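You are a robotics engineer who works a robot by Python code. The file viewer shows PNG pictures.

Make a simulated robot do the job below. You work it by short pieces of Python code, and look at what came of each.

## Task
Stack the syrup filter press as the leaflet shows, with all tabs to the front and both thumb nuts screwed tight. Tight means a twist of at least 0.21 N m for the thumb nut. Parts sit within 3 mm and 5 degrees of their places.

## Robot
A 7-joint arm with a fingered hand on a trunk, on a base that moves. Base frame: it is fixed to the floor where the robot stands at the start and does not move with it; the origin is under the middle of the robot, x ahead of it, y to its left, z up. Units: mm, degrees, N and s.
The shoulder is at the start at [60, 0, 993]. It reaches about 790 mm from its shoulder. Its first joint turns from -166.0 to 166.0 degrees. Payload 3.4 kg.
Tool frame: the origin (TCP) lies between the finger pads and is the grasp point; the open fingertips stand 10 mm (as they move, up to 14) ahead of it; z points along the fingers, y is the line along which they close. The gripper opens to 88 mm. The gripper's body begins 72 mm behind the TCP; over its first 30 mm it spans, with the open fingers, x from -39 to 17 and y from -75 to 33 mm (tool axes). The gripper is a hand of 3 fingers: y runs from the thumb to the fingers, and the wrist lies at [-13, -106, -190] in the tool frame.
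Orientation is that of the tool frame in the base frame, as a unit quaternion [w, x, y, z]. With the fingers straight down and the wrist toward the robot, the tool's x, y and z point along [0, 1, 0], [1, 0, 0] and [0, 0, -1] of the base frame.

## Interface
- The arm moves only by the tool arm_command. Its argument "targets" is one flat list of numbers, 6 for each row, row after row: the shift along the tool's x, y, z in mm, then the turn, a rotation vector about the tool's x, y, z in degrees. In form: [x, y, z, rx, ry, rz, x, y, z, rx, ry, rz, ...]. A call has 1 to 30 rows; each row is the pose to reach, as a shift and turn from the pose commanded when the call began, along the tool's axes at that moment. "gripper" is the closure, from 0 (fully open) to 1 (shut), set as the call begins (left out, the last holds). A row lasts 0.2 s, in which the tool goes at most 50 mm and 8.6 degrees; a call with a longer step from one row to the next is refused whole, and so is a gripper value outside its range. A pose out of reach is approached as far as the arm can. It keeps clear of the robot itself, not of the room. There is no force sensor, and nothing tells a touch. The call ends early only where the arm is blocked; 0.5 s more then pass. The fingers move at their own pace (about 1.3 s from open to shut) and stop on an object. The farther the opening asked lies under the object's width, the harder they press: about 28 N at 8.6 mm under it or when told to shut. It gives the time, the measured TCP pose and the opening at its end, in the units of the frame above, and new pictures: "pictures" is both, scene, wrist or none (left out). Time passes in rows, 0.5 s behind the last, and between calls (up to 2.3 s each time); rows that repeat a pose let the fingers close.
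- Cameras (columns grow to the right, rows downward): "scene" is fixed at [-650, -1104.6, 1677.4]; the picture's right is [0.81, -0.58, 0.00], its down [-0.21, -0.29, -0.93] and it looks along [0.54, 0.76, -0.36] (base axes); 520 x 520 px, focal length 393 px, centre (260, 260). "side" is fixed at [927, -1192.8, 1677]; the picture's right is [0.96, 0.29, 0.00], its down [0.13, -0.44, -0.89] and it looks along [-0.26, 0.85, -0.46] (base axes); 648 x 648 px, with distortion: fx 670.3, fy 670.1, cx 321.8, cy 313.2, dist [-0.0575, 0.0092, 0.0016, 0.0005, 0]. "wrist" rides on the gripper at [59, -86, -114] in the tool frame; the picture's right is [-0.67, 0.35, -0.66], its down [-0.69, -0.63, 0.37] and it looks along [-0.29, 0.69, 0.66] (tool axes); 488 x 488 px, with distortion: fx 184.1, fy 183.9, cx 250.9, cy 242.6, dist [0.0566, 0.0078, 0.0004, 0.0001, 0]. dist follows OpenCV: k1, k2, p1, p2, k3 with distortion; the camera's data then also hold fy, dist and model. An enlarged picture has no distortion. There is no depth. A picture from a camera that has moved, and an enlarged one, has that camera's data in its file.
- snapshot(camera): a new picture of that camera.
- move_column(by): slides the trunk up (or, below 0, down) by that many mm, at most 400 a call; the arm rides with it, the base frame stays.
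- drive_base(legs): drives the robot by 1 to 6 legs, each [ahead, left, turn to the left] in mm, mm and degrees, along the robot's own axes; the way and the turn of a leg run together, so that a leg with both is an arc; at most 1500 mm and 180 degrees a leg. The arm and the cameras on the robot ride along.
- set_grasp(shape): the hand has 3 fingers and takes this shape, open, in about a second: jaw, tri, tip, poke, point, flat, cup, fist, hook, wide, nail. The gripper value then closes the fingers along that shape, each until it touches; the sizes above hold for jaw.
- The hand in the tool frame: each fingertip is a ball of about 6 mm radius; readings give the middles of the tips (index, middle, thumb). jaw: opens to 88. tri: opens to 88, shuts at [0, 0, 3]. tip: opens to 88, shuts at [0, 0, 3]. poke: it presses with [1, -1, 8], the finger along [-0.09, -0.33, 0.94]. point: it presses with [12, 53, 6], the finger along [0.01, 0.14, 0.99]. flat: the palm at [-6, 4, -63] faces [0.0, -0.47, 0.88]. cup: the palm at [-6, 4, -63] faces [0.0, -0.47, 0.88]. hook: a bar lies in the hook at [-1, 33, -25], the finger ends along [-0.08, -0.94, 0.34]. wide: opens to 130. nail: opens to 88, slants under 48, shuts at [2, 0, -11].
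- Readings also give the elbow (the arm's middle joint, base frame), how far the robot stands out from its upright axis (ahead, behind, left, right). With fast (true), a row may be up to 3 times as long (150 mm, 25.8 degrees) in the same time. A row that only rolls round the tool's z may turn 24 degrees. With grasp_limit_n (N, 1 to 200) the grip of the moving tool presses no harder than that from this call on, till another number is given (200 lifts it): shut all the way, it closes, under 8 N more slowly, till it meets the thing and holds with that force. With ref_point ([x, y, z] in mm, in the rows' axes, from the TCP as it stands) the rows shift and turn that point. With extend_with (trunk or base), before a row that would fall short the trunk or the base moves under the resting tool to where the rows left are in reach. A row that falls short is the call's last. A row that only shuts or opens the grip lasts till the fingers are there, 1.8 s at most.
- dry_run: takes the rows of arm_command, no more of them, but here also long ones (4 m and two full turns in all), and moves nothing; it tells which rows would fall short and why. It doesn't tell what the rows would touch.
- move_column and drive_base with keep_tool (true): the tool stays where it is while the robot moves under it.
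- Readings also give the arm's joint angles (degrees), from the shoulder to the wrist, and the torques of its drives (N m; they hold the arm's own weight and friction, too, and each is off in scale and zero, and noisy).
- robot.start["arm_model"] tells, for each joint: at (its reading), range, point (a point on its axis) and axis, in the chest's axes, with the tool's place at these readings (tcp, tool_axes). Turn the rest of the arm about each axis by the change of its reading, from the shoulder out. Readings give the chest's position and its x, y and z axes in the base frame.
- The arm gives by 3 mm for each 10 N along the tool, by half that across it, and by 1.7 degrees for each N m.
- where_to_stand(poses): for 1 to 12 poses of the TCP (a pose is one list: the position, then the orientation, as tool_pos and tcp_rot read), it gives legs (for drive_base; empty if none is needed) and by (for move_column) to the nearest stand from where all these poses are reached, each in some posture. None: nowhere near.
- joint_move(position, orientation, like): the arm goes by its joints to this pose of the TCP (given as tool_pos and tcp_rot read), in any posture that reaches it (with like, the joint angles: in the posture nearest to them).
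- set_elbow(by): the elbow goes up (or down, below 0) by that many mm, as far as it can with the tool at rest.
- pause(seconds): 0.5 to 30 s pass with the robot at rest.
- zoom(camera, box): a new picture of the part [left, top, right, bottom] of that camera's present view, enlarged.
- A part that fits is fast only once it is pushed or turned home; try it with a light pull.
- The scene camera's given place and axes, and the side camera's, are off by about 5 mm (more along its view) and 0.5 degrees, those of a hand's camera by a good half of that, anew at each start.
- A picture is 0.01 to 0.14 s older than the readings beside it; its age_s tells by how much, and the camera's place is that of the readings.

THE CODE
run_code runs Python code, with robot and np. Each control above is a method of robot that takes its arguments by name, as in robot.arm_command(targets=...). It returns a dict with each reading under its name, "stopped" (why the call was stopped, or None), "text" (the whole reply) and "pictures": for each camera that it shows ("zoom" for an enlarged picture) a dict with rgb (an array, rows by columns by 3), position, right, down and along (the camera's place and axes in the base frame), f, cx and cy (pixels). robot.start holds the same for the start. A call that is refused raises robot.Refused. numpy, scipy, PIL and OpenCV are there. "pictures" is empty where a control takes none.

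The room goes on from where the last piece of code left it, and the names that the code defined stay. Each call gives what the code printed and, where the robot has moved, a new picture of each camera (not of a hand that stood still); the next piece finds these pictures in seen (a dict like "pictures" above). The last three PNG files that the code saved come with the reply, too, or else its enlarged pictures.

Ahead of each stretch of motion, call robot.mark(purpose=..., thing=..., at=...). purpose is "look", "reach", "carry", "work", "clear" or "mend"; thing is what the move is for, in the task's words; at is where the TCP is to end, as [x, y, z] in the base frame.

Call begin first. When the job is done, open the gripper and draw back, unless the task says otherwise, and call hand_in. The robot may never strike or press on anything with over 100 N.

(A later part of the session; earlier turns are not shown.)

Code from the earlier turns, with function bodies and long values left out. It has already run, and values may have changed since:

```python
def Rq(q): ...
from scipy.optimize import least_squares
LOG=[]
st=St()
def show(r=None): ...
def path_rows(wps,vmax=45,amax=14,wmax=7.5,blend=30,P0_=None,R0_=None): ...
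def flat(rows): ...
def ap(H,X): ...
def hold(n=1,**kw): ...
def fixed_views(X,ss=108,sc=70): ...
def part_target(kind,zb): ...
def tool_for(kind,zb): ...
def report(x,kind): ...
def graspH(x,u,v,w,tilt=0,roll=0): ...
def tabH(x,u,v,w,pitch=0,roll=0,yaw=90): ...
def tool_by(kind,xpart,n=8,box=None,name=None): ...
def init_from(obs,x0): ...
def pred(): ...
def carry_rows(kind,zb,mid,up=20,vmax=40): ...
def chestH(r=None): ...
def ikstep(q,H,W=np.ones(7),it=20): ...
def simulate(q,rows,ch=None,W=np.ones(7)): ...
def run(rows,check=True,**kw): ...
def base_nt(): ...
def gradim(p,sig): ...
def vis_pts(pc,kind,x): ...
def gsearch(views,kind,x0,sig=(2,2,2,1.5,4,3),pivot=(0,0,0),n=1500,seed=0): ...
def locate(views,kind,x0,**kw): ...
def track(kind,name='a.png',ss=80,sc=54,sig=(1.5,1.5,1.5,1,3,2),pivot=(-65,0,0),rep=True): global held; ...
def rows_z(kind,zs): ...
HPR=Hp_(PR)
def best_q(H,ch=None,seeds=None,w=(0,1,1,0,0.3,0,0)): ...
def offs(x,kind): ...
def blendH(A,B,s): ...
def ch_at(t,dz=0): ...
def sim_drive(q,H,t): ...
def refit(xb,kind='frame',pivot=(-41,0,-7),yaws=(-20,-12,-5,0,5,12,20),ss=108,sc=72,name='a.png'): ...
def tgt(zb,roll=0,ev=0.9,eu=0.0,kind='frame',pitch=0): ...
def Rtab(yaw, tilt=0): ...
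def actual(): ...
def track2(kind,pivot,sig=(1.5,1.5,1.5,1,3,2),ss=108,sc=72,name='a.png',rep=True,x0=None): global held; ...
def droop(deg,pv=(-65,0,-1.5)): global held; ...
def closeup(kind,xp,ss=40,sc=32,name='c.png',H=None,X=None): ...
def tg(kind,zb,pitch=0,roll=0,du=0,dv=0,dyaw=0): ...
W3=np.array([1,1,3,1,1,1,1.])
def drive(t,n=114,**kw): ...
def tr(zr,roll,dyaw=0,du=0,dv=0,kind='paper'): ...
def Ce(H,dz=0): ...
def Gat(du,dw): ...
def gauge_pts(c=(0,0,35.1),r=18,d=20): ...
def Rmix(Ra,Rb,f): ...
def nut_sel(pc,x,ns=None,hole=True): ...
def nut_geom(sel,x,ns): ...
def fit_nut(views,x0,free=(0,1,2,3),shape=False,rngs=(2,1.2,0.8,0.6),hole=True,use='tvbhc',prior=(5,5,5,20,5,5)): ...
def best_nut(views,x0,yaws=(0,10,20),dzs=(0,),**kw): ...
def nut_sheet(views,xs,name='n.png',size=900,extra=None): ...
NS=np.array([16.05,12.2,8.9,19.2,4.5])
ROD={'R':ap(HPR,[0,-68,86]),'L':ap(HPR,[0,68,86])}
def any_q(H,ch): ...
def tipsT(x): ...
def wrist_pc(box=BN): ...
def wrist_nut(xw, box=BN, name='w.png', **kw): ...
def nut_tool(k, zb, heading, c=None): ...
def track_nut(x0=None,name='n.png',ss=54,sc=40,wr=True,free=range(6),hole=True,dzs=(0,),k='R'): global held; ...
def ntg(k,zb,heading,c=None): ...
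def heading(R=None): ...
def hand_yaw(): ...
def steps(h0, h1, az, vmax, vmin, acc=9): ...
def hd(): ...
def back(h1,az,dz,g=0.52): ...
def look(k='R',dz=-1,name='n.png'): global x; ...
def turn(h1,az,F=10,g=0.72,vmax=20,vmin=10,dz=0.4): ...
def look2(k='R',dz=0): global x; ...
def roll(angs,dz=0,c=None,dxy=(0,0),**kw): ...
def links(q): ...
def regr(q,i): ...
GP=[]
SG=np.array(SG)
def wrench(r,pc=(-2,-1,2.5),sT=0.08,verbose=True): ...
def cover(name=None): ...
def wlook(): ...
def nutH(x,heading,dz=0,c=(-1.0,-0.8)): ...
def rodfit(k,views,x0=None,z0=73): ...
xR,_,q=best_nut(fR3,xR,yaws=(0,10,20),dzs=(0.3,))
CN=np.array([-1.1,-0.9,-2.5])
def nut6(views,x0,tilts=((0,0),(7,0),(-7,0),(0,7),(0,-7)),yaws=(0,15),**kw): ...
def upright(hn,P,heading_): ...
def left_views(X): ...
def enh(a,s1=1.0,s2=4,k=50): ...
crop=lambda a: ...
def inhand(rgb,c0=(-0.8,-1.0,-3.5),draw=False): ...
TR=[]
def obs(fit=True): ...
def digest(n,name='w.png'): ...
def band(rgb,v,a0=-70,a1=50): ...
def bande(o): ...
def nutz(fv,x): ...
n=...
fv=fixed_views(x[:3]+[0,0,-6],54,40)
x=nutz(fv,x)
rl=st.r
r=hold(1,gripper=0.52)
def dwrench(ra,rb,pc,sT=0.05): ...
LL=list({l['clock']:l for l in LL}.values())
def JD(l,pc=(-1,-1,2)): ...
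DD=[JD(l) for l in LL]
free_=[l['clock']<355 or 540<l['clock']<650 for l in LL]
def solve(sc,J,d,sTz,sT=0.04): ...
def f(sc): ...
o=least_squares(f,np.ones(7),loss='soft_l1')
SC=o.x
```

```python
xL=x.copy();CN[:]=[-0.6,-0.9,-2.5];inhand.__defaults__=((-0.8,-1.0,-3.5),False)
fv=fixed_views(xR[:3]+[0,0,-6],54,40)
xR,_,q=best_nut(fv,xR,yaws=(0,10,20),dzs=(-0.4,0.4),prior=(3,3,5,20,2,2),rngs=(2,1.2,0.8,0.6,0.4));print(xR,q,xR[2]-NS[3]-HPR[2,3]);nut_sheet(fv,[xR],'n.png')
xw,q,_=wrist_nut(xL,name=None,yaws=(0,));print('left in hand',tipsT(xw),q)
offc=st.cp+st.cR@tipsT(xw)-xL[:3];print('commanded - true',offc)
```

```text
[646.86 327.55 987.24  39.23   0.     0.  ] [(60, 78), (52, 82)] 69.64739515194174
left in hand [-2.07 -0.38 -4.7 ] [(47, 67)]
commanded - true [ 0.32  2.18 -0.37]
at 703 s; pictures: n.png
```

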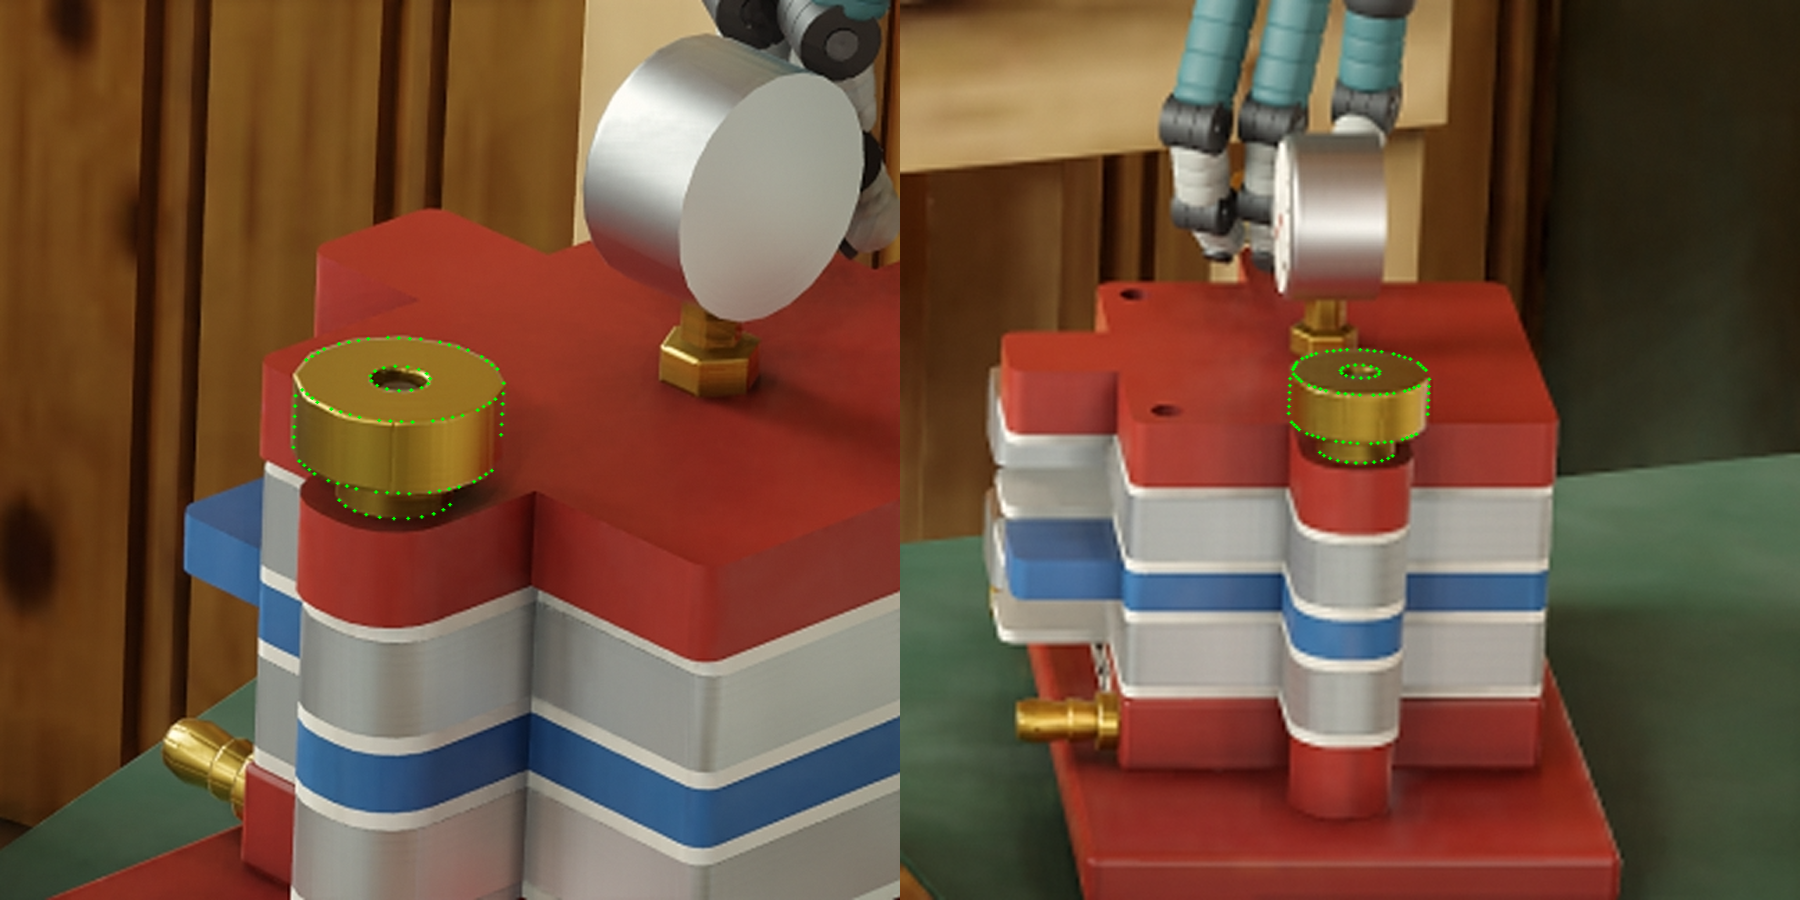

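```python
def planR(h0):
    R=Rtab(h0);Pt=xR[:3]+[0,2.8,-0.8]+[0,0,-3.5]-R@[CN[0],CN[1],0]
    h=hd();H=lambda f:Rtab(h+(h0-h)*f)
    up=np.r_[st.cp[:2],1058];ov=np.r_[Pt[:2],1058]
    wps=[(np.r_[st.cp[:2],1030],H(0.12)),(up,H(0.25)),((up+ov)/2+[0,0,4],H(0.52)),(ov,H(0.8)),(np.r_[Pt[:2],1025],H(0.95)),(Pt+[0,0,14],R)]
    return path_rows(wps,vmax=40,amax=10,wmax=8.2,blend=18),Pt,R
q0=np.array(st.r['joint angles'])
for h0 in (-20,20,70):
    rows,Pt,R=planR(h0);print(h0,len(rows),robot.dry_run(targets=flat(rows[:30]))['text'][:200])
    s=steps(h0,-145,15,20,10);rr=[(Pt,Rtab(h0-a)) for a in np.r_[0,s]]
    Q=simulate(q0,rows+rr,W=W3);print(Q[len(rows)-1::2].round(0))
    tt_=flat([rows[3],rows[len(rows)//2],rows[-4],rows[-1]]+rr[:26]);print(robot.dry_run(targets=tt_)['text'][:400])
```

```text
-20 18 every row is in reach
fingertips at the last pose, as now bent (base frame): [[672.0, 317.0, 995.0], [662.0, 307.0, 994.0], [625.0, 348.0, 996.0]]
[[-39.  -9.  -9. 138. -53.  37.  90.   0.]
 [-40.  -4.  -8. 137. -54.  41. 101.   0.]
 [-42.   9.  -7. 121. -40.  64. 124.   0.]
 [-39.  21.  -8. 104. -22.  83. 144.   0.]
 [-33.  29. -10.  94.  -7.  93. 162.   0.]]
every row is in reach
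fingertips at the last pose, as now bent (base frame): [[621.0, 319.0, 981.0], [619.0, 332.0, 980.0], [674.0, 339.0, 982.0]]
20 23 every row is in reach
fingertips at the last pose, as now bent (base frame): [[675.0, 337.0, 995.0], [674.0, 323.0, 994.0], [619.0, 330.0, 996.0]]
[[-46. -15. -30. 142. -16.  15.   8.   0.]
 [-35. -12. -17. 144. -35.  13.  38.   0.]
 [-33.  -9.  -6. 142. -55.  27.  83.   0.]
 [-38.   0.  -3. 132. -49.  51. 110.   0.]
 [-38.  14.  -3. 114. -33.  73. 133.   0.]
 [-33.  25.  -5.  98. -16.  89. 154.   0.]
 [-29.  29.  -6.  92.  -5.  95. 168.   0.]]
every row is in reach
fingertips at the last pose, as now bent (base frame): [[621.0, 319.0, 981.0], [618.0, 333.0, 980.0], [674.0, 340.0, 982.0]]
70 29 would fall short: row 25, 26, 27, 28, 29 (row 25: joint 6, 7 at its end (1 is at the shoulder); short by 2.0 mm and 123.0 degrees; another posture of the arm reaches the last pose; with extend_with th
[[ -70.    1.  -71.  128.   50.   49. -104.    0.]
 [ -73.   -3.  -71.  133.   50.   39.  -98.    0.]
 [ -58.  -14.  -48.  142.   19.   15.  -43.    0.]
 [ -31.  -12.  -14.  144.  -21.   11.   22.    0.]
 [ -23.  -10.    3.  143.  -51.   23.   76.    0.]
 [ -27.   -2.    7.  134.  -51.   47.  106.    0.]
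 [ -29.   12.    7.  117.  -38.   71.  131.    0.]
 [ -26.   24.    5.  101.  -22.   88.  152.    0.]
 [ -22.   28.    4.   94.  -11.   94.  167.    0.]]
would fall short: row 3, 4, 5, 6, 7, 8, 14 (row 3: joint 6, 7 at its end (1 is at the shoulder); short by 33.0 mm and 125.0 degrees; another posture of the arm reaches the last pose; with extend_with the robot looks for a place from which the rows are in reach)
fingertips at the last pose, as now bent (base frame): [[620.0, 320.0, 981.0], [618.0, 333.0, 980.0], [673.0, 340.0, 982.0]]
at 703 s; pictures: scene, wrist, side
```

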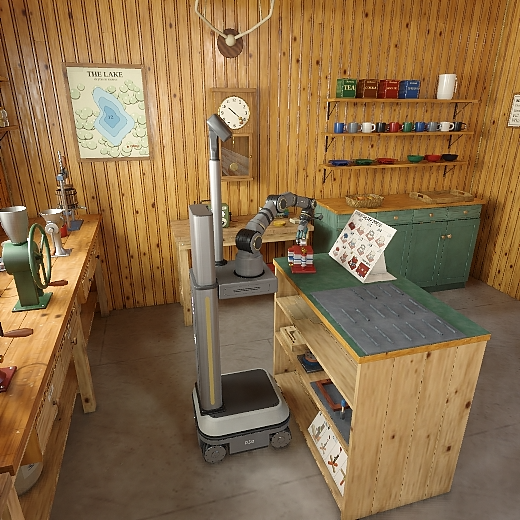

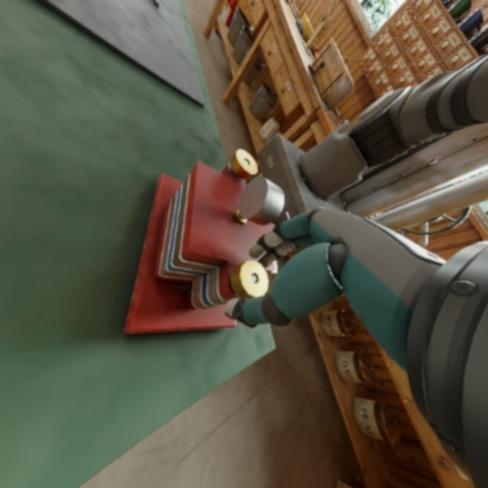

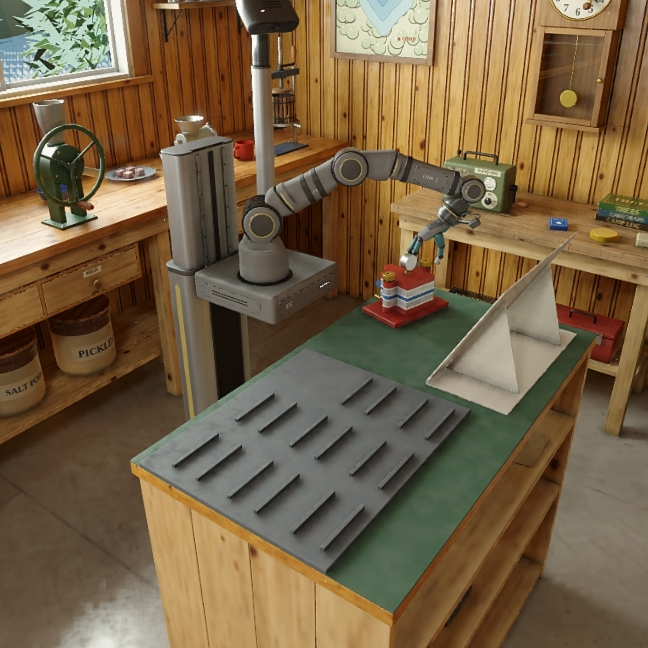

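```python
rows,Pt,R=planR(-15)
h=hd();H=lambda f:Rtab(h+(-15-h)*f);up=np.r_[st.cp[:2],1058];ov=np.r_[Pt[:2],1058]
wps=[(np.r_[st.cp[:2],1030],H(0.12)),(up,H(0.25)),((up+ov)/2+[0,0,4],H(0.52)),(ov,H(0.8)),(np.r_[Pt[:2],1025],H(0.95)),(Pt+[0,0,12],R),(Pt,R)]
rows=path_rows(wps,vmax=38,amax=8,wmax=8.0,blend=18);print(len(rows),np.array([p for p,_ in rows]).round(0)[:,2])
robot.mark(purpose='reach',thing='thumb nut 1',at=[float(v) for v in Pt])
r=run(rows);show();obs();digest(1)
ROD['R'][:2]=xR[:2]
xw,q,_=wrist_nut(xR,name=None,yaws=(-10,0,10));print('in hand',tipsT(xw),q,tipsT(xR))
fv=fixed_views(xR[:3]+[0,0,-6],54,40);nut_sheet(fv,[xR],'n.png',extra=ap(actual(),st.r['fingertips']))
```

```text
20 [ 987.  998. 1014. 1032. 1046. 1057. 1059. 1060. 1061. 1062. 1061. 1060. 1059. 1059. 1052. 1038. 1025. 1006.  991.  983.]
{'stopped': None, 'clock': 708.5, 'tool_pos': [646.3, 329.2, 985.4], 'grip_width': 42.5, 'fingertips': [[5.1, 26.3, 3.1], [-7.9, 26.2, 3.2], [0.4, -28.2, 1.4]], 'joint angles': [-35.7, -8.1, -7.4, 140.1, -54.9, 31.2, 87.2], 'joint torques': [0.83, -3.77, 0.55, -5.19, -0.27, -0.07, -0.02], 'robot x, y, heading': [250.0, 365.1, -19.5], 'trunk travel left (down, up)': [-568.0, 22.0]}
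 err pos [-1.64 -1.14  2.46] rot [ 0.15  0.21 -0.22]
t 708.5 h -15.0 w 42.5 c [-2.3 -2.5] ph 1.4 world 16.4 F [-0.8 -1.8 -1.7] Tz -0.01 j7 -0.02 tips [[5.1, 26.3, 3.1], [-7.9, 26.2, 3.2], [0.4, -28.2, 1.4]] rz err [0.26 0.01 0.22]
in hand [ 1.75 -4.17 -2.26] [(54, 67)] [ 1.2  -1.   -0.84]
at 709 s; pictures: scene, wrist, side, w.png, n.png
```

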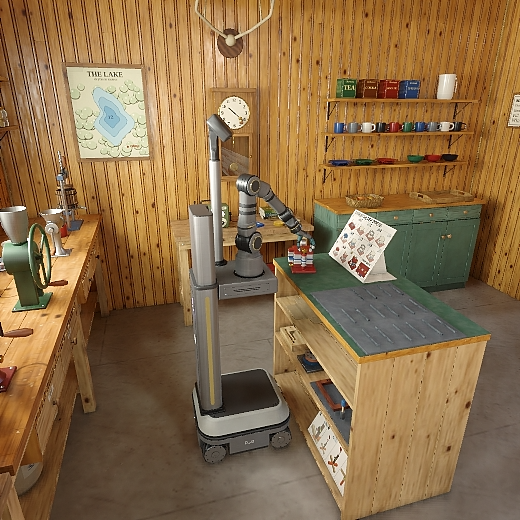

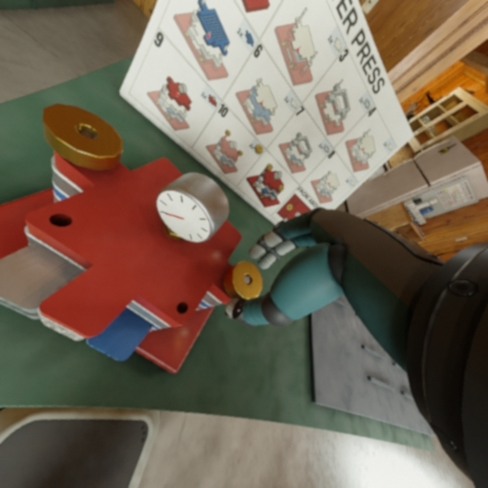

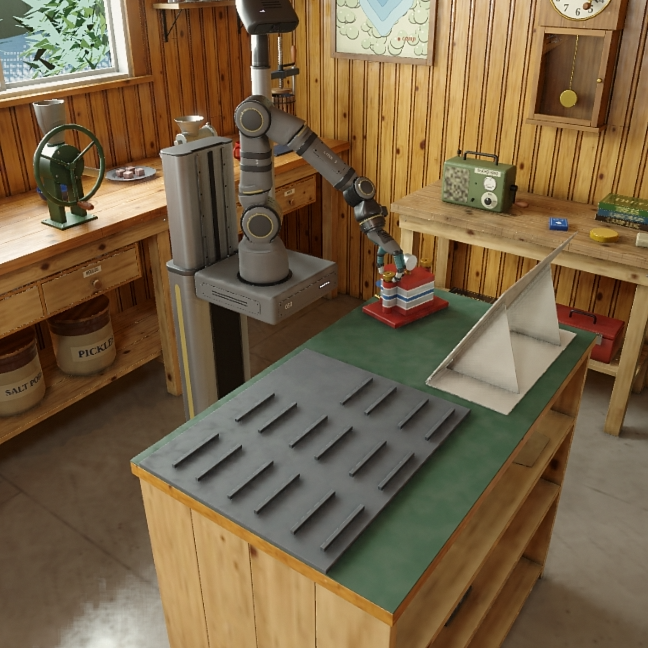

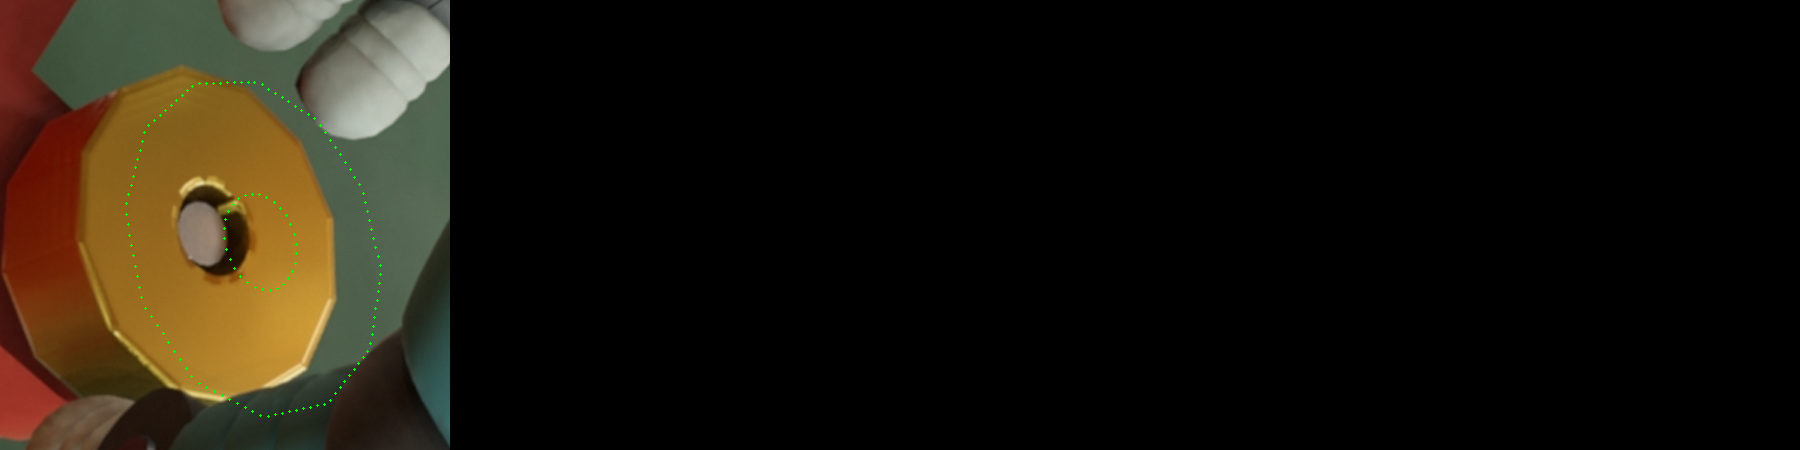

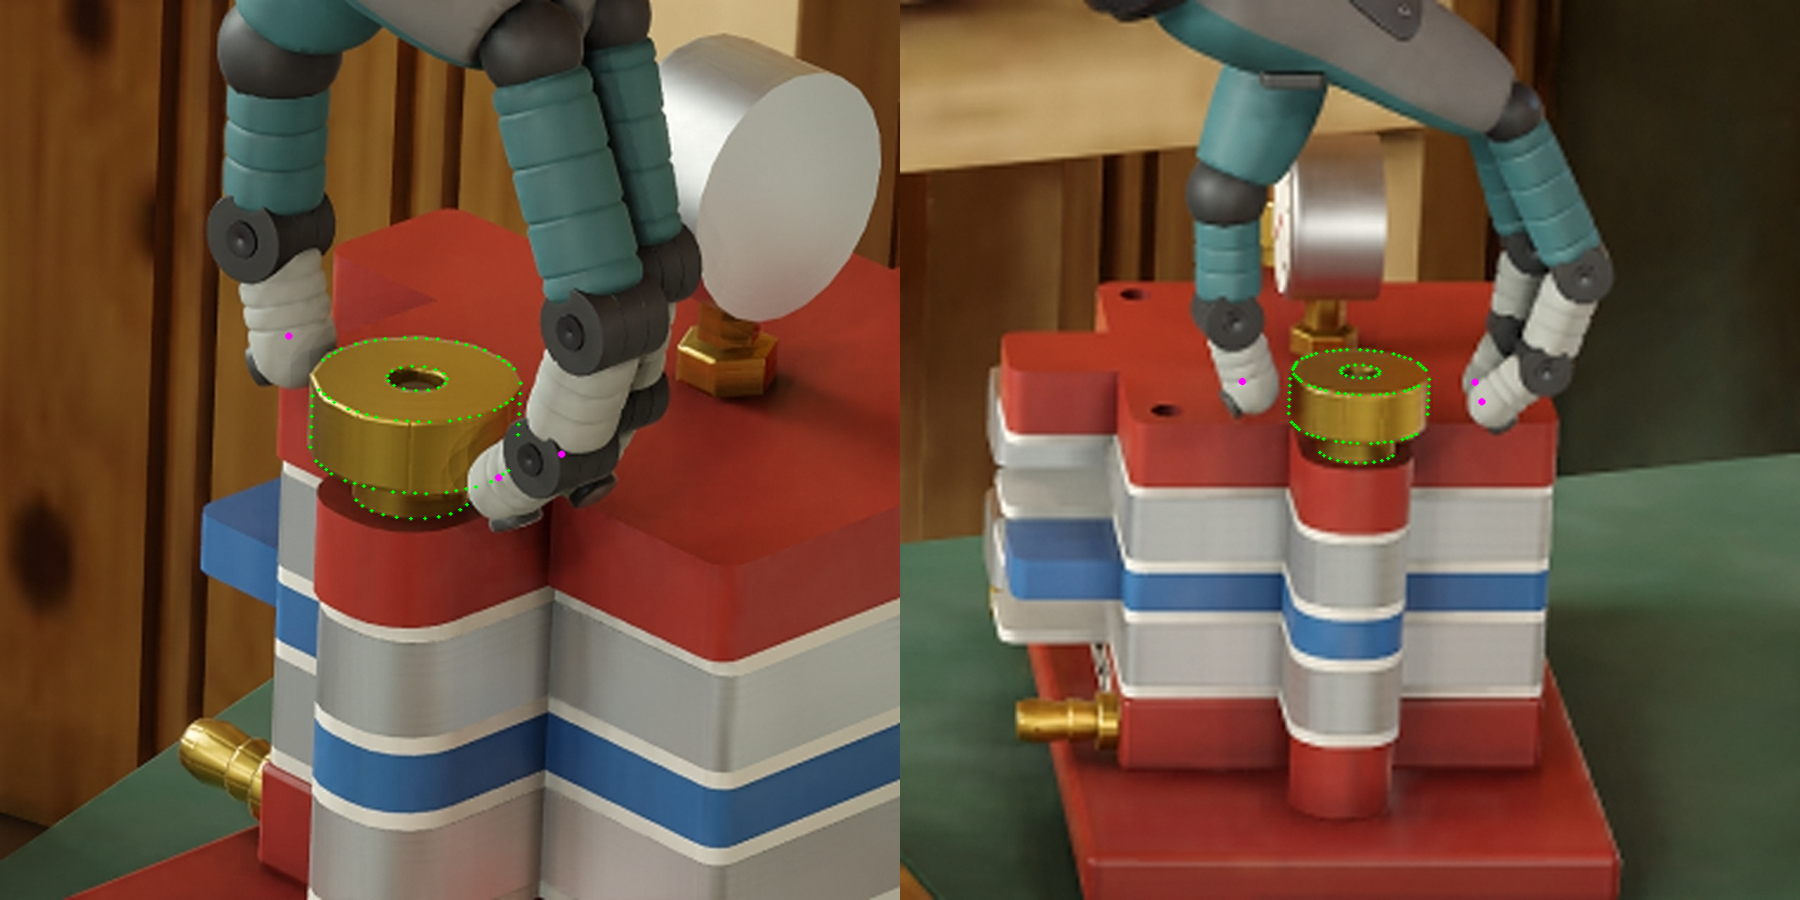

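```python
robot.mark(purpose='work',thing='thumb nut 1',at=[647,331,981])
TR[-1]['v']=inhand(TR[-1]['rgb'],c0=(2.3,-5,-3.5))[0];print(TR[-1]['v'],(TR[-1]['v'][3]-hd())%30)
r=roll([0,0,8,20,32,40],dz=1.8,dxy=(1.5,-2.6),gripper=0.80,grasp_limit_n=200);obs()
fv=fixed_views(xR[:3]+[0,0,-6],54,40)
digest(1);show()
xw,q,_=wrist_nut(xR,name=None,yaws=(-10,0,10));print('in hand',tipsT(xw),q,tipsT(xR))
nut_sheet(fv,[xR],'n.png',extra=ap(actual(),st.r['fingertips']))
```

```text
[ 2.55 -5.22 -3.33 17.35] 2.353756455158603
t 710.4 h -55.0 w 21.7 c [ 0.2 -0.2] ph 29.0 world 24.0 F [-0.7  0.1  0.2] Tz -0.28 j7 0.25 tips [[6.0, 17.3, 2.6], [-9.2, 16.6, 3.4], [-4.0, -18.1, 1.5]] rz err [-0.18 -0.37 -0.21]
{'stopped': None, 'clock': 710.4, 'tool_pos': [644.3, 332.8, 982.1], 'grip_width': 21.7, 'fingertips': [[6.0, 17.3, 2.6], [-9.2, 16.6, 3.4], [-4.0, -18.1, 1.5]], 'joint angles': [-37.7, 5.0, -1.3, 126.3, -44.6, 58.8, 118.1], 'joint torques': [1.04, -7.38, 0.35, -4.93, -0.28, 0.3, 0.25], 'robot x, y, heading': [250.0, 365.1, -19.5], 'trunk travel left (down, up)': [-568.0, 22.0]}
 err pos [-2.08  0.44  0.96] rot [-0.27  0.31  0.21]
in hand [ 1.65  1.25 -4.87] [(20, 67)] [ 1.2   2.49 -4.14]
at 710 s; pictures: scene, wrist, side, w.png, n.png
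```

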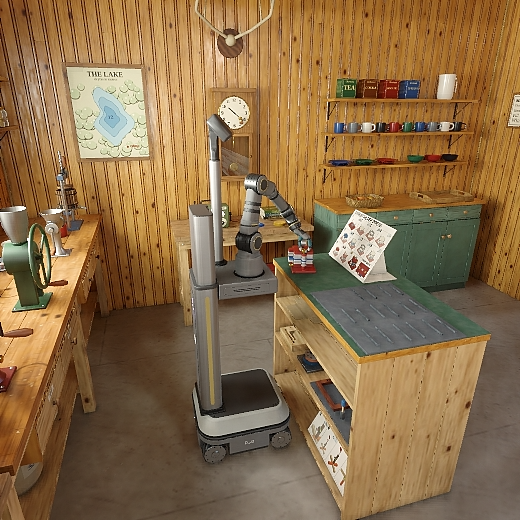

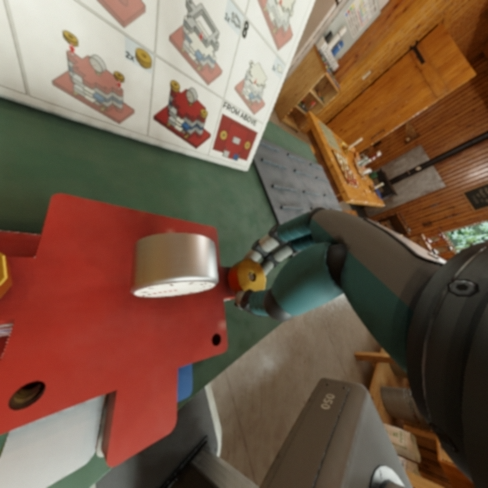

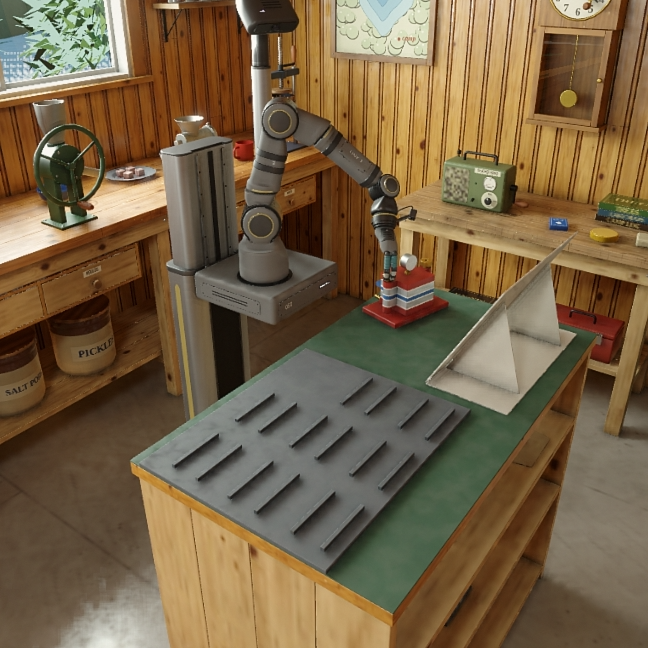

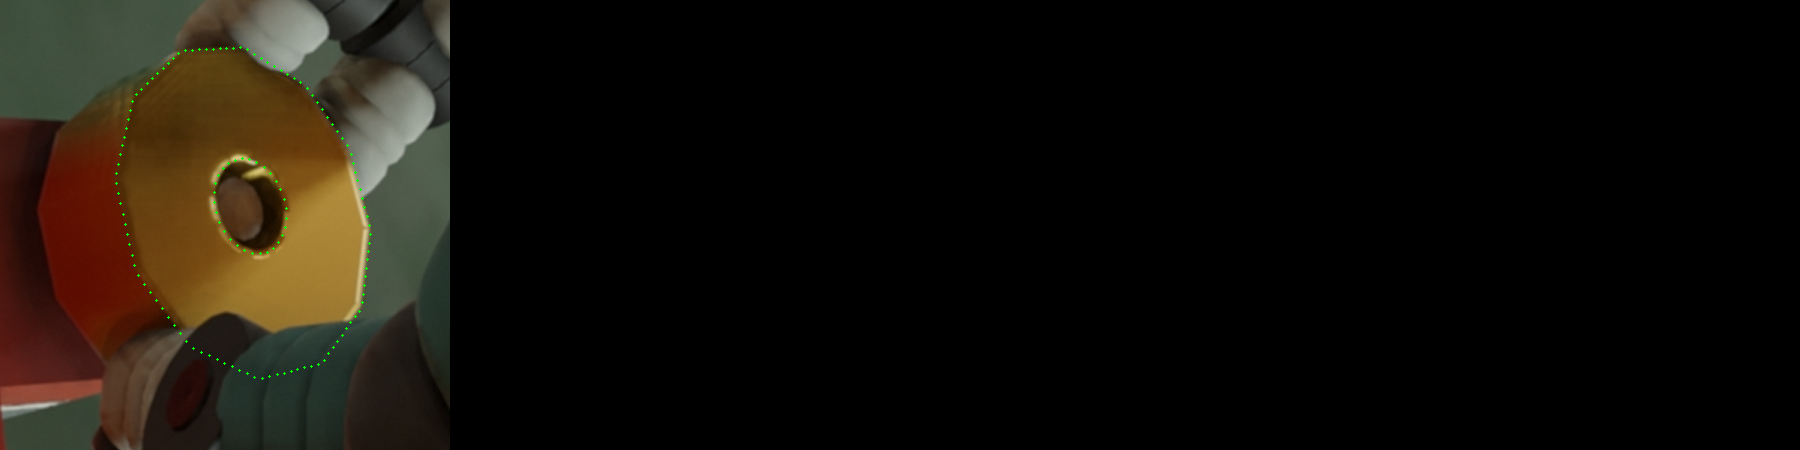

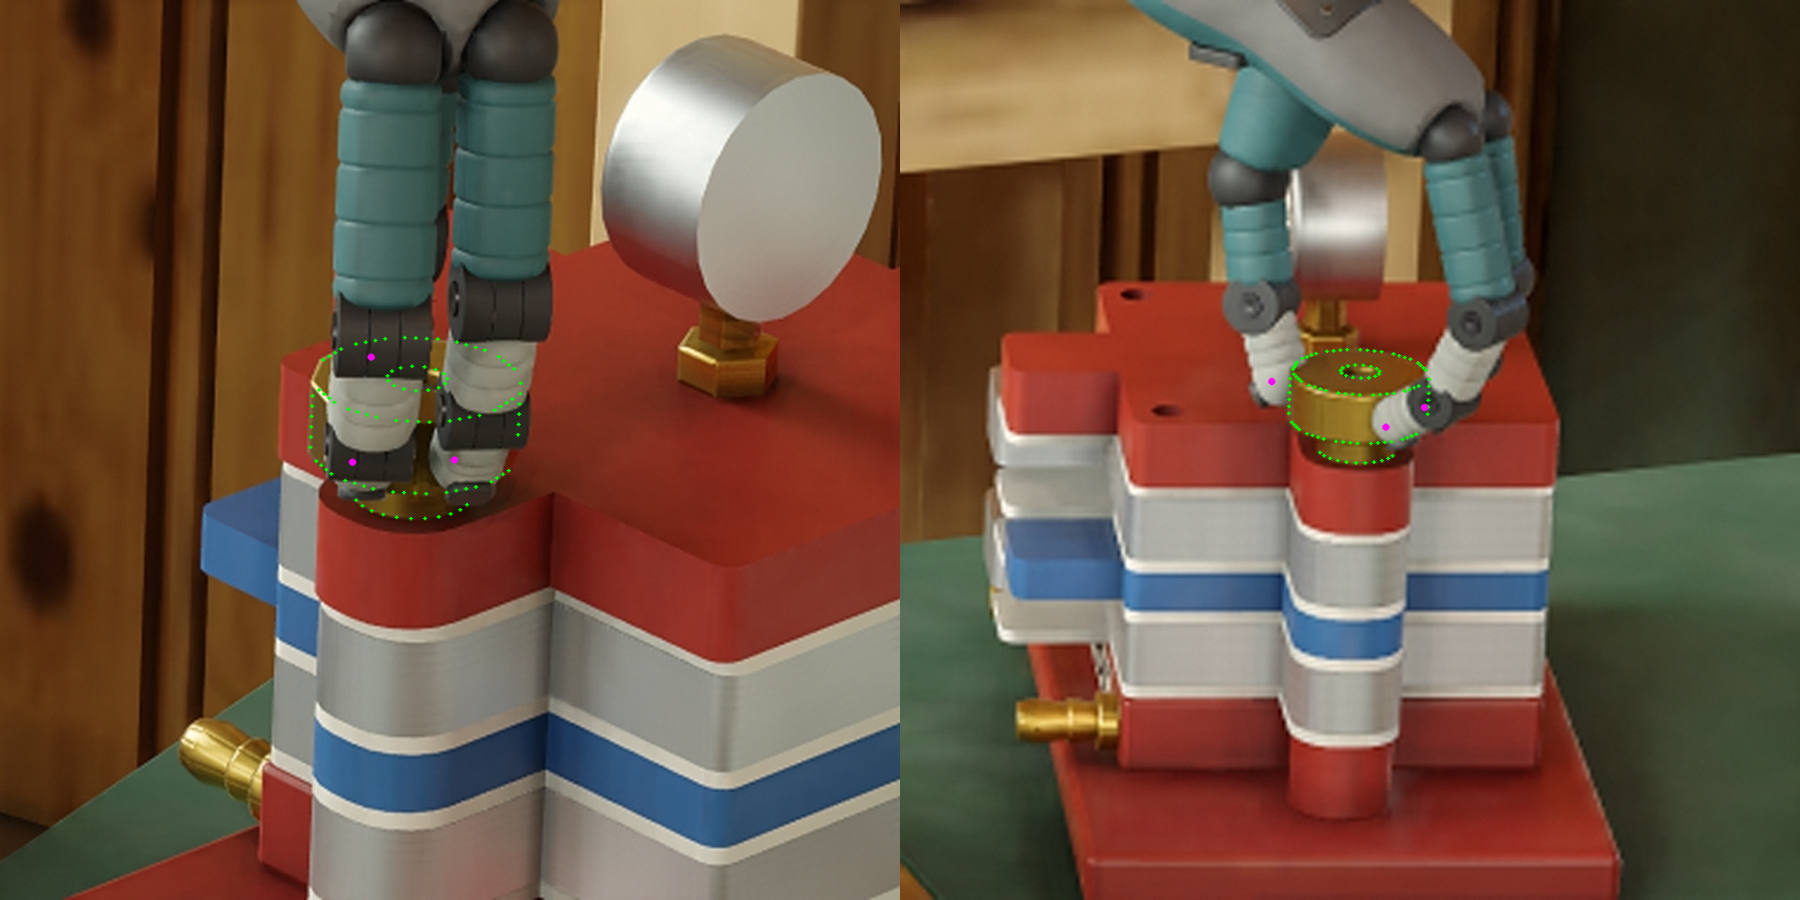

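```python
inhand.__defaults__=((-1.6,-0.6,-3.5),False);n=1
for i,(a,dx) in enumerate(((14,1.8),(16,0.8),(16,0))):
    r=roll([a],dxy=(dx,0.2 if i==0 else 0));CN[0]-=dx;obs();n+=1
    W=wrench(r,verbose=False)
    if abs(r['fingertips'][2][0])>7 or np.hypot(W[0],W[1])>8: break
digest(n)
```

```text
t 710.4 h -55.0 w 21.7 c [ 0.2 -0.2] ph 29.0 world 24.0 F [-0.7  0.1  0.2] Tz -0.28 j7 0.25 tips [[6.0, 17.3, 2.6], [-9.2, 16.6, 3.4], [-4.0, -18.1, 1.5]] rz err [-0.18 -0.37 -0.21]
t 711.1 h -69.0 w 22.2 c [0.1 0. ] ph 27.6 world 6.6 F [-4.7  0.4 -1.2] Tz -0.44 j7 0.5 tips [[5.9, 18.1, 2.6], [-9.2, 16.6, 3.4], [-4.0, -18.1, 1.5]] rz err [-0.11 -0.35 -0.4 ]
t 711.8 h -85.0 w 22.3 c [-0.4  0.1] ph 26.9 world 21.9 F [-5.2  0.9 -0.5] Tz -0.53 j7 0.66 tips [[5.1, 18.3, 2.6], [-9.2, 16.6, 3.4], [-4.0, -18.1, 1.5]] rz err [-0.27 -0.31 -0.67]
t 712.5 h -101.0 w 22.7 c [-2.8 -0.3] ph 17.3 world 28.3 F [3.8 0.3 1.3] Tz -0.54 j7 0.2 tips [[4.6, 16.8, 3.4], [-9.9, 17.8, 2.9], [5.4, -17.2, 1.7]] rz err [-0.39 -0.13 -0.43]
at 712 s; pictures: scene, wrist, side, w.png
```

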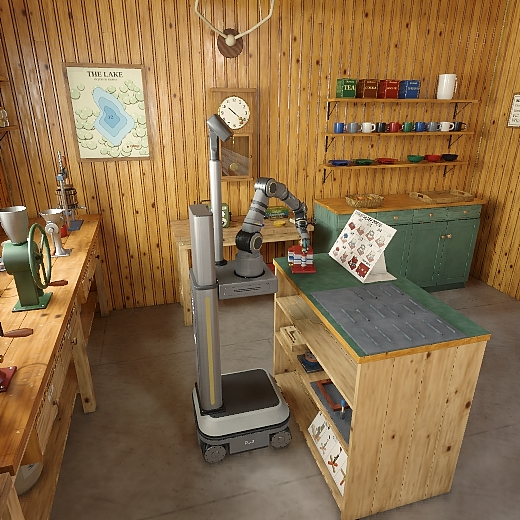

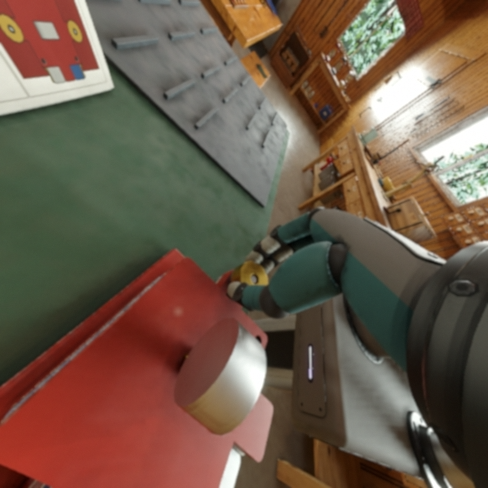

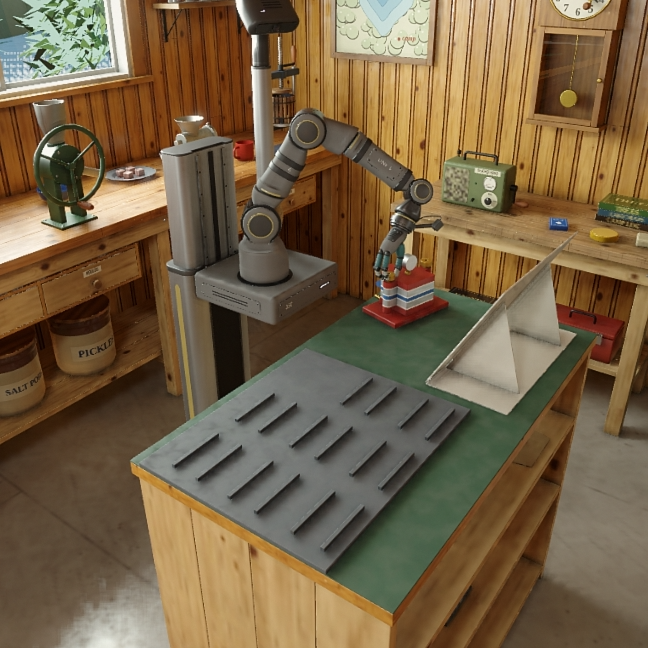

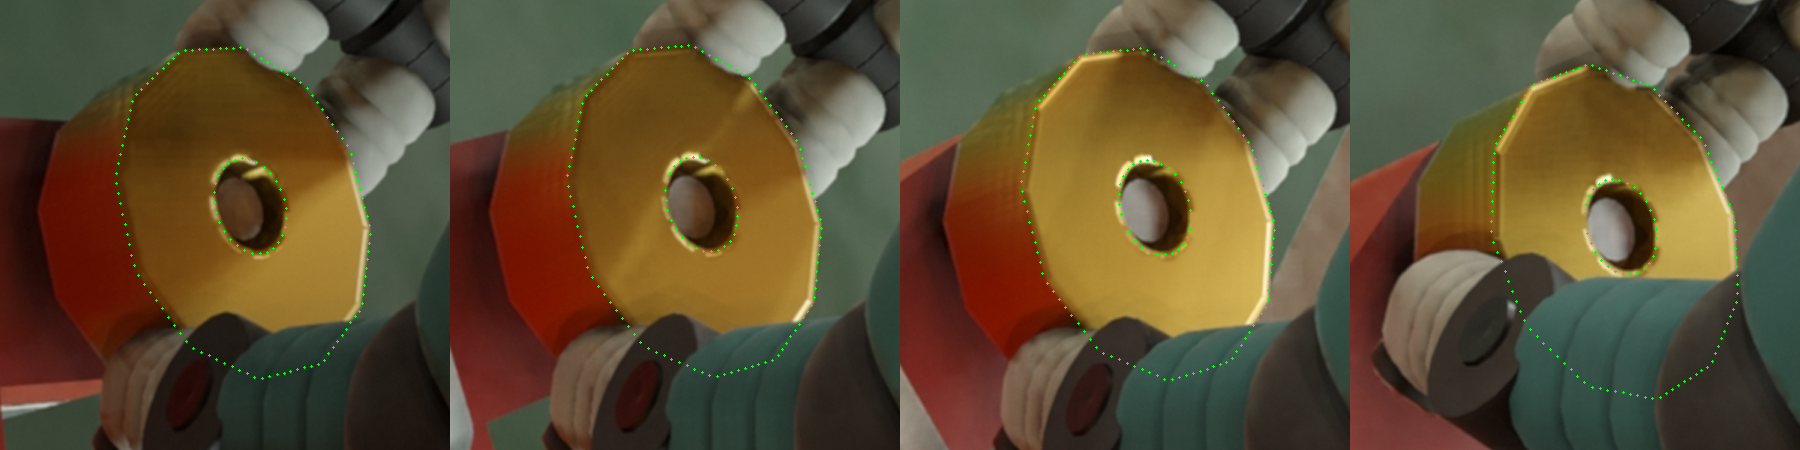

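```python
rl=st.r
robot.mark(purpose='clear',thing='thumb nut 1',at=[float(v) for v in st.cp])
r=hold(1,gripper=0.52);obs();dwrench(rl,r,(-2.5,-0.5,3))
TR[-1]['v']=inhand(TR[-1]['rgb'])[0];print(TR[-1]['v'],(TR[-1]['v'][3]-hd())%30)
fv=fixed_views(xR[:3]+[0,0,-6],54,40)
xR,_,q=best_nut(fv,xR,yaws=(0,10,20),dzs=(-0.4,0.2),prior=(3,3,5,20,2,2),rngs=(2,1.2,0.8,0.6,0.4));print(xR,q,xR[2]-NS[3]-HPR[2,3])
fl=fixed_views(xL[:3]+[0,0,-6],54,40);xL2=nutz(fl,xL);print(xL2-xL)
# commanded poses that centred the left nut earlier
for o in TR:
    if o['r']['clock']<704 and -75<o['h']<0: print(o['h'],o['r']['tool_pos'],o['v'][:2].round(1),(np.array(o['r']['tool_pos'])+o['R']@o['v'][:3]).round(1))
print([ (l['clock'],l['tool_pos']) for l in LOG[-3:]],st.cp)
```

```text
d [-0.22  0.48  0.24  0.46  1.04  0.73  0.22] W [ 4.    0.29  0.66 -0.03  0.04 -0.51] sd 0.05 res [-0.  -0.7  1.   1.5 -0.9 -0.   0.9]
[-1.7   0.17 -3.43 15.11] 26.107120402372303
[647.09 327.37 987.16  54.36   0.     0.  ] [(50, 82), (29, 78)] 69.56082470541048
side fit [723.98 440.7  986.68  13.89   0.     0.  ] [(70, 82)] underside 69.09
[ 0.06  0.   -0.02  4.21  0.    0.  ]
-28.000000000000032 [723.9, 444.0, 982.4] [ 0.9 -1.2] [723.7 445.5 985.9]
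-73.00000000000004 [723.5, 444.0, 982.3] [ 1.2 -2.2] [724.8 446.1 985.7]
-23.000000000000004 [725.5, 442.0, 982.7] [ 0.7 -3.3] [723.5 444.8 986.1]
-45.0 [725.3, 443.9, 982.7] [-0.6 -2.2] [723.8 445.6 986.1]
-66.99999999999999 [724.9, 442.4, 982.1] [-1.8 -1.8] [722.9 444.  985.5]
[(711.8, [645.8, 332.6, 982.3]), (712.5, [649.1, 331.0, 981.8]), (713.8, [647.3, 331.7, 982.2])] [647.88 331.13 981.14]
at 716 s; pictures: scene, wrist, side, n.png
```

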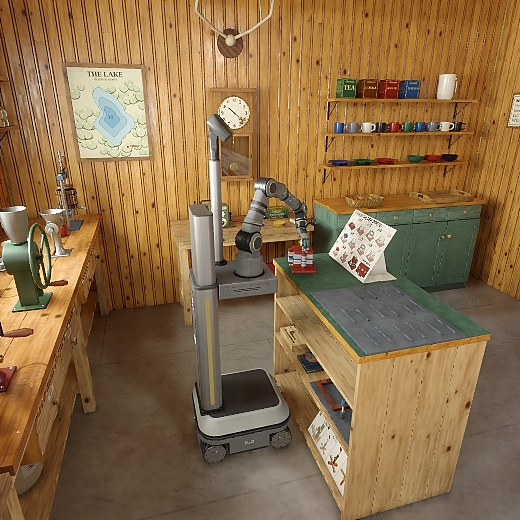

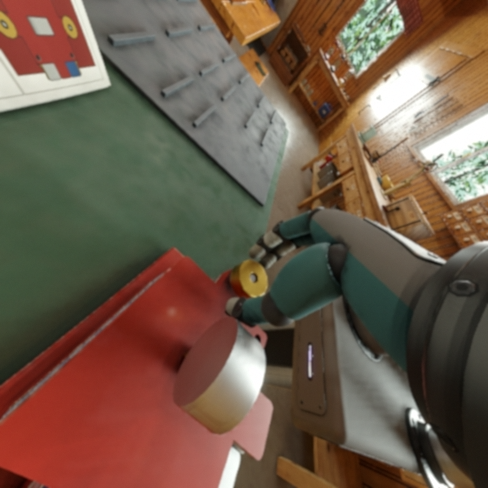

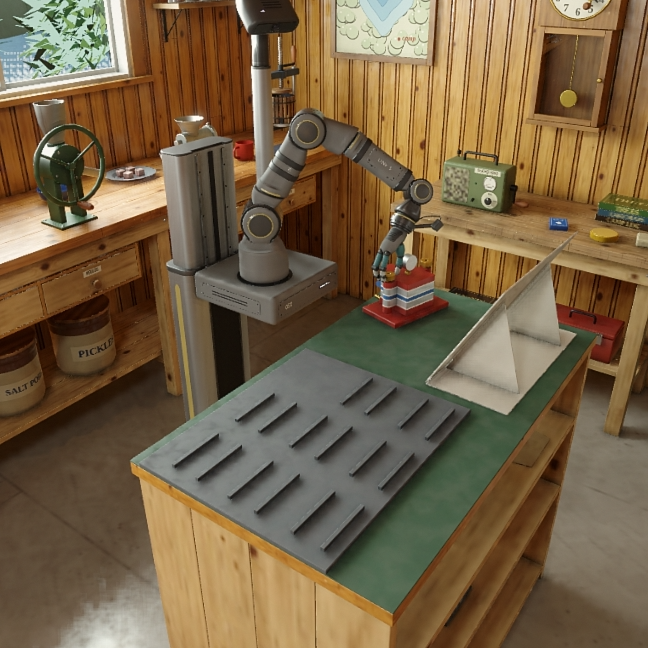

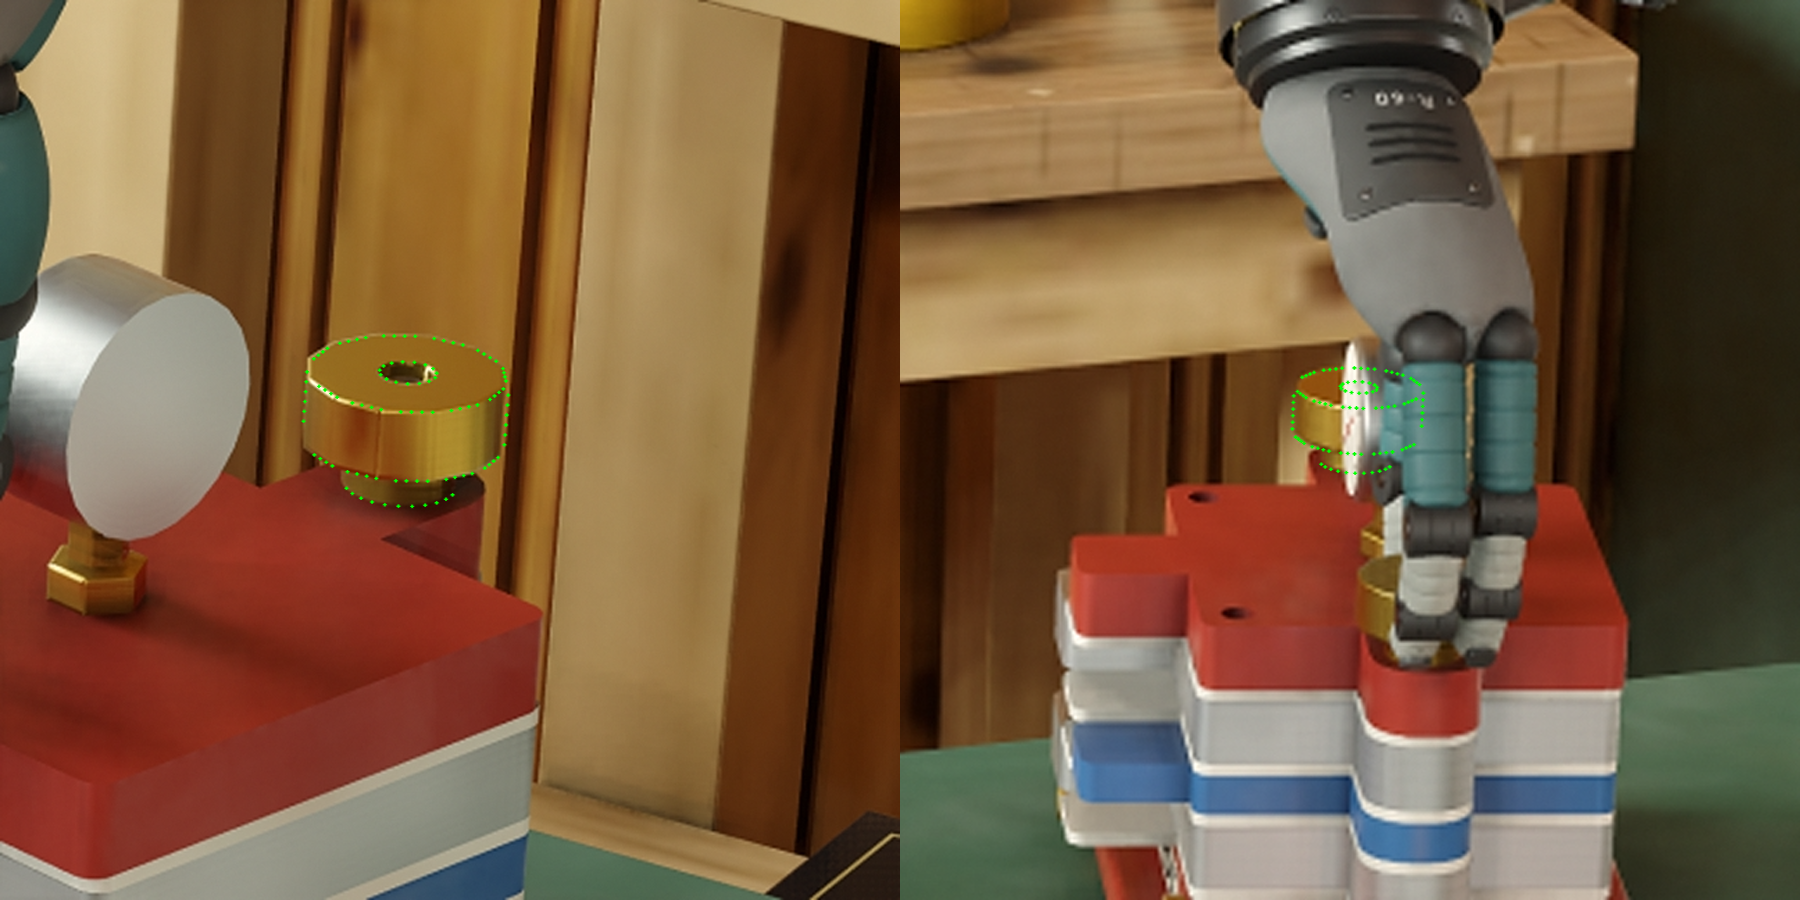

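```python
CN[:]=[0,-0.6,-2.5];h0=-29;R=Rtab(h0);Pt=np.array([723.8,444.7,985.3])+[0,0,-4.3]-R@[CN[0],CN[1],0]
h=hd();H=lambda f:Rtab(h+(h0-h)*f);up=np.r_[st.cp[:2],1058];ov=np.r_[Pt[:2],1058]
wps=[(np.r_[st.cp[:2],1030],H(0.12)),(up,H(0.25)),((up+ov)/2+[0,0,4],H(0.52)),(ov,H(0.8)),(np.r_[Pt[:2],1025],H(0.95)),(Pt+[0,0,12],R),(Pt,R)]
rows=path_rows(wps,vmax=36,amax=7,wmax=8.0,blend=18);print(len(rows),np.array([p for p,_ in rows]).round(0))
robot.mark(purpose='reach',thing='thumb nut 2',at=[float(v) for v in Pt])
r=run(rows);show();obs()
xw,q,_=wrist_nut(xL,name=None,yaws=(-10,0,10));d=tipsT(xw);print('in hand',d,q)
inhand.__defaults__=((d[0],d[1],d[2]),False);digest(1)
```

```text
15 [[ 648.  331.  988.]
 [ 648.  331. 1001.]
 [ 648.  331. 1020.]
 [ 648.  331. 1041.]
 [ 651.  336. 1057.]
 [ 665.  357. 1060.]
 [ 680.  378. 1061.]
 [ 694.  400. 1061.]
 [ 708.  420. 1060.]
 [ 721.  440. 1057.]
 [ 724.  444. 1039.]
 [ 724.  444. 1019.]
 [ 724.  444. 1000.]
 [ 724.  444.  987.]
 [ 724.  444.  981.]]
{'stopped': None, 'clock': 719.7, 'tool_pos': [724.6, 444.7, 982.7], 'grip_width': 41.9, 'fingertips': [[5.6, 26.7, 2.9], [-9.4, 26.2, 2.6], [0.2, -28.1, 2.5]], 'joint angles': [-42.3, 18.3, 5.1, 108.7, -48.4, 54.4, 106.0], 'joint torques': [0.61, -8.91, 0.43, -4.92, -0.5, 0.09, 0.06], 'robot x, y, heading': [250.0, 365.1, -19.5], 'trunk travel left (down, up)': [-568.0, 22.0]}
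 err pos [0.4  0.45 1.7 ] rot [-0.15  0.07 -0.55]
in hand [-1.56 -1.42 -4.11] [(52, 67)]
t 719.7 h -29.0 w 41.9 c [-1.7 -1.5] ph 17.7 world 16.7 F [-1.  -0.7 -1.2] Tz -0.04 j7 0.06 tips [[5.6, 26.7, 2.9], [-9.4, 26.2, 2.6], [0.2, -28.1, 2.5]] rz err [-0.07 -0.15  0.55]
at 720 s; pictures: scene, wrist, side, w.png
```

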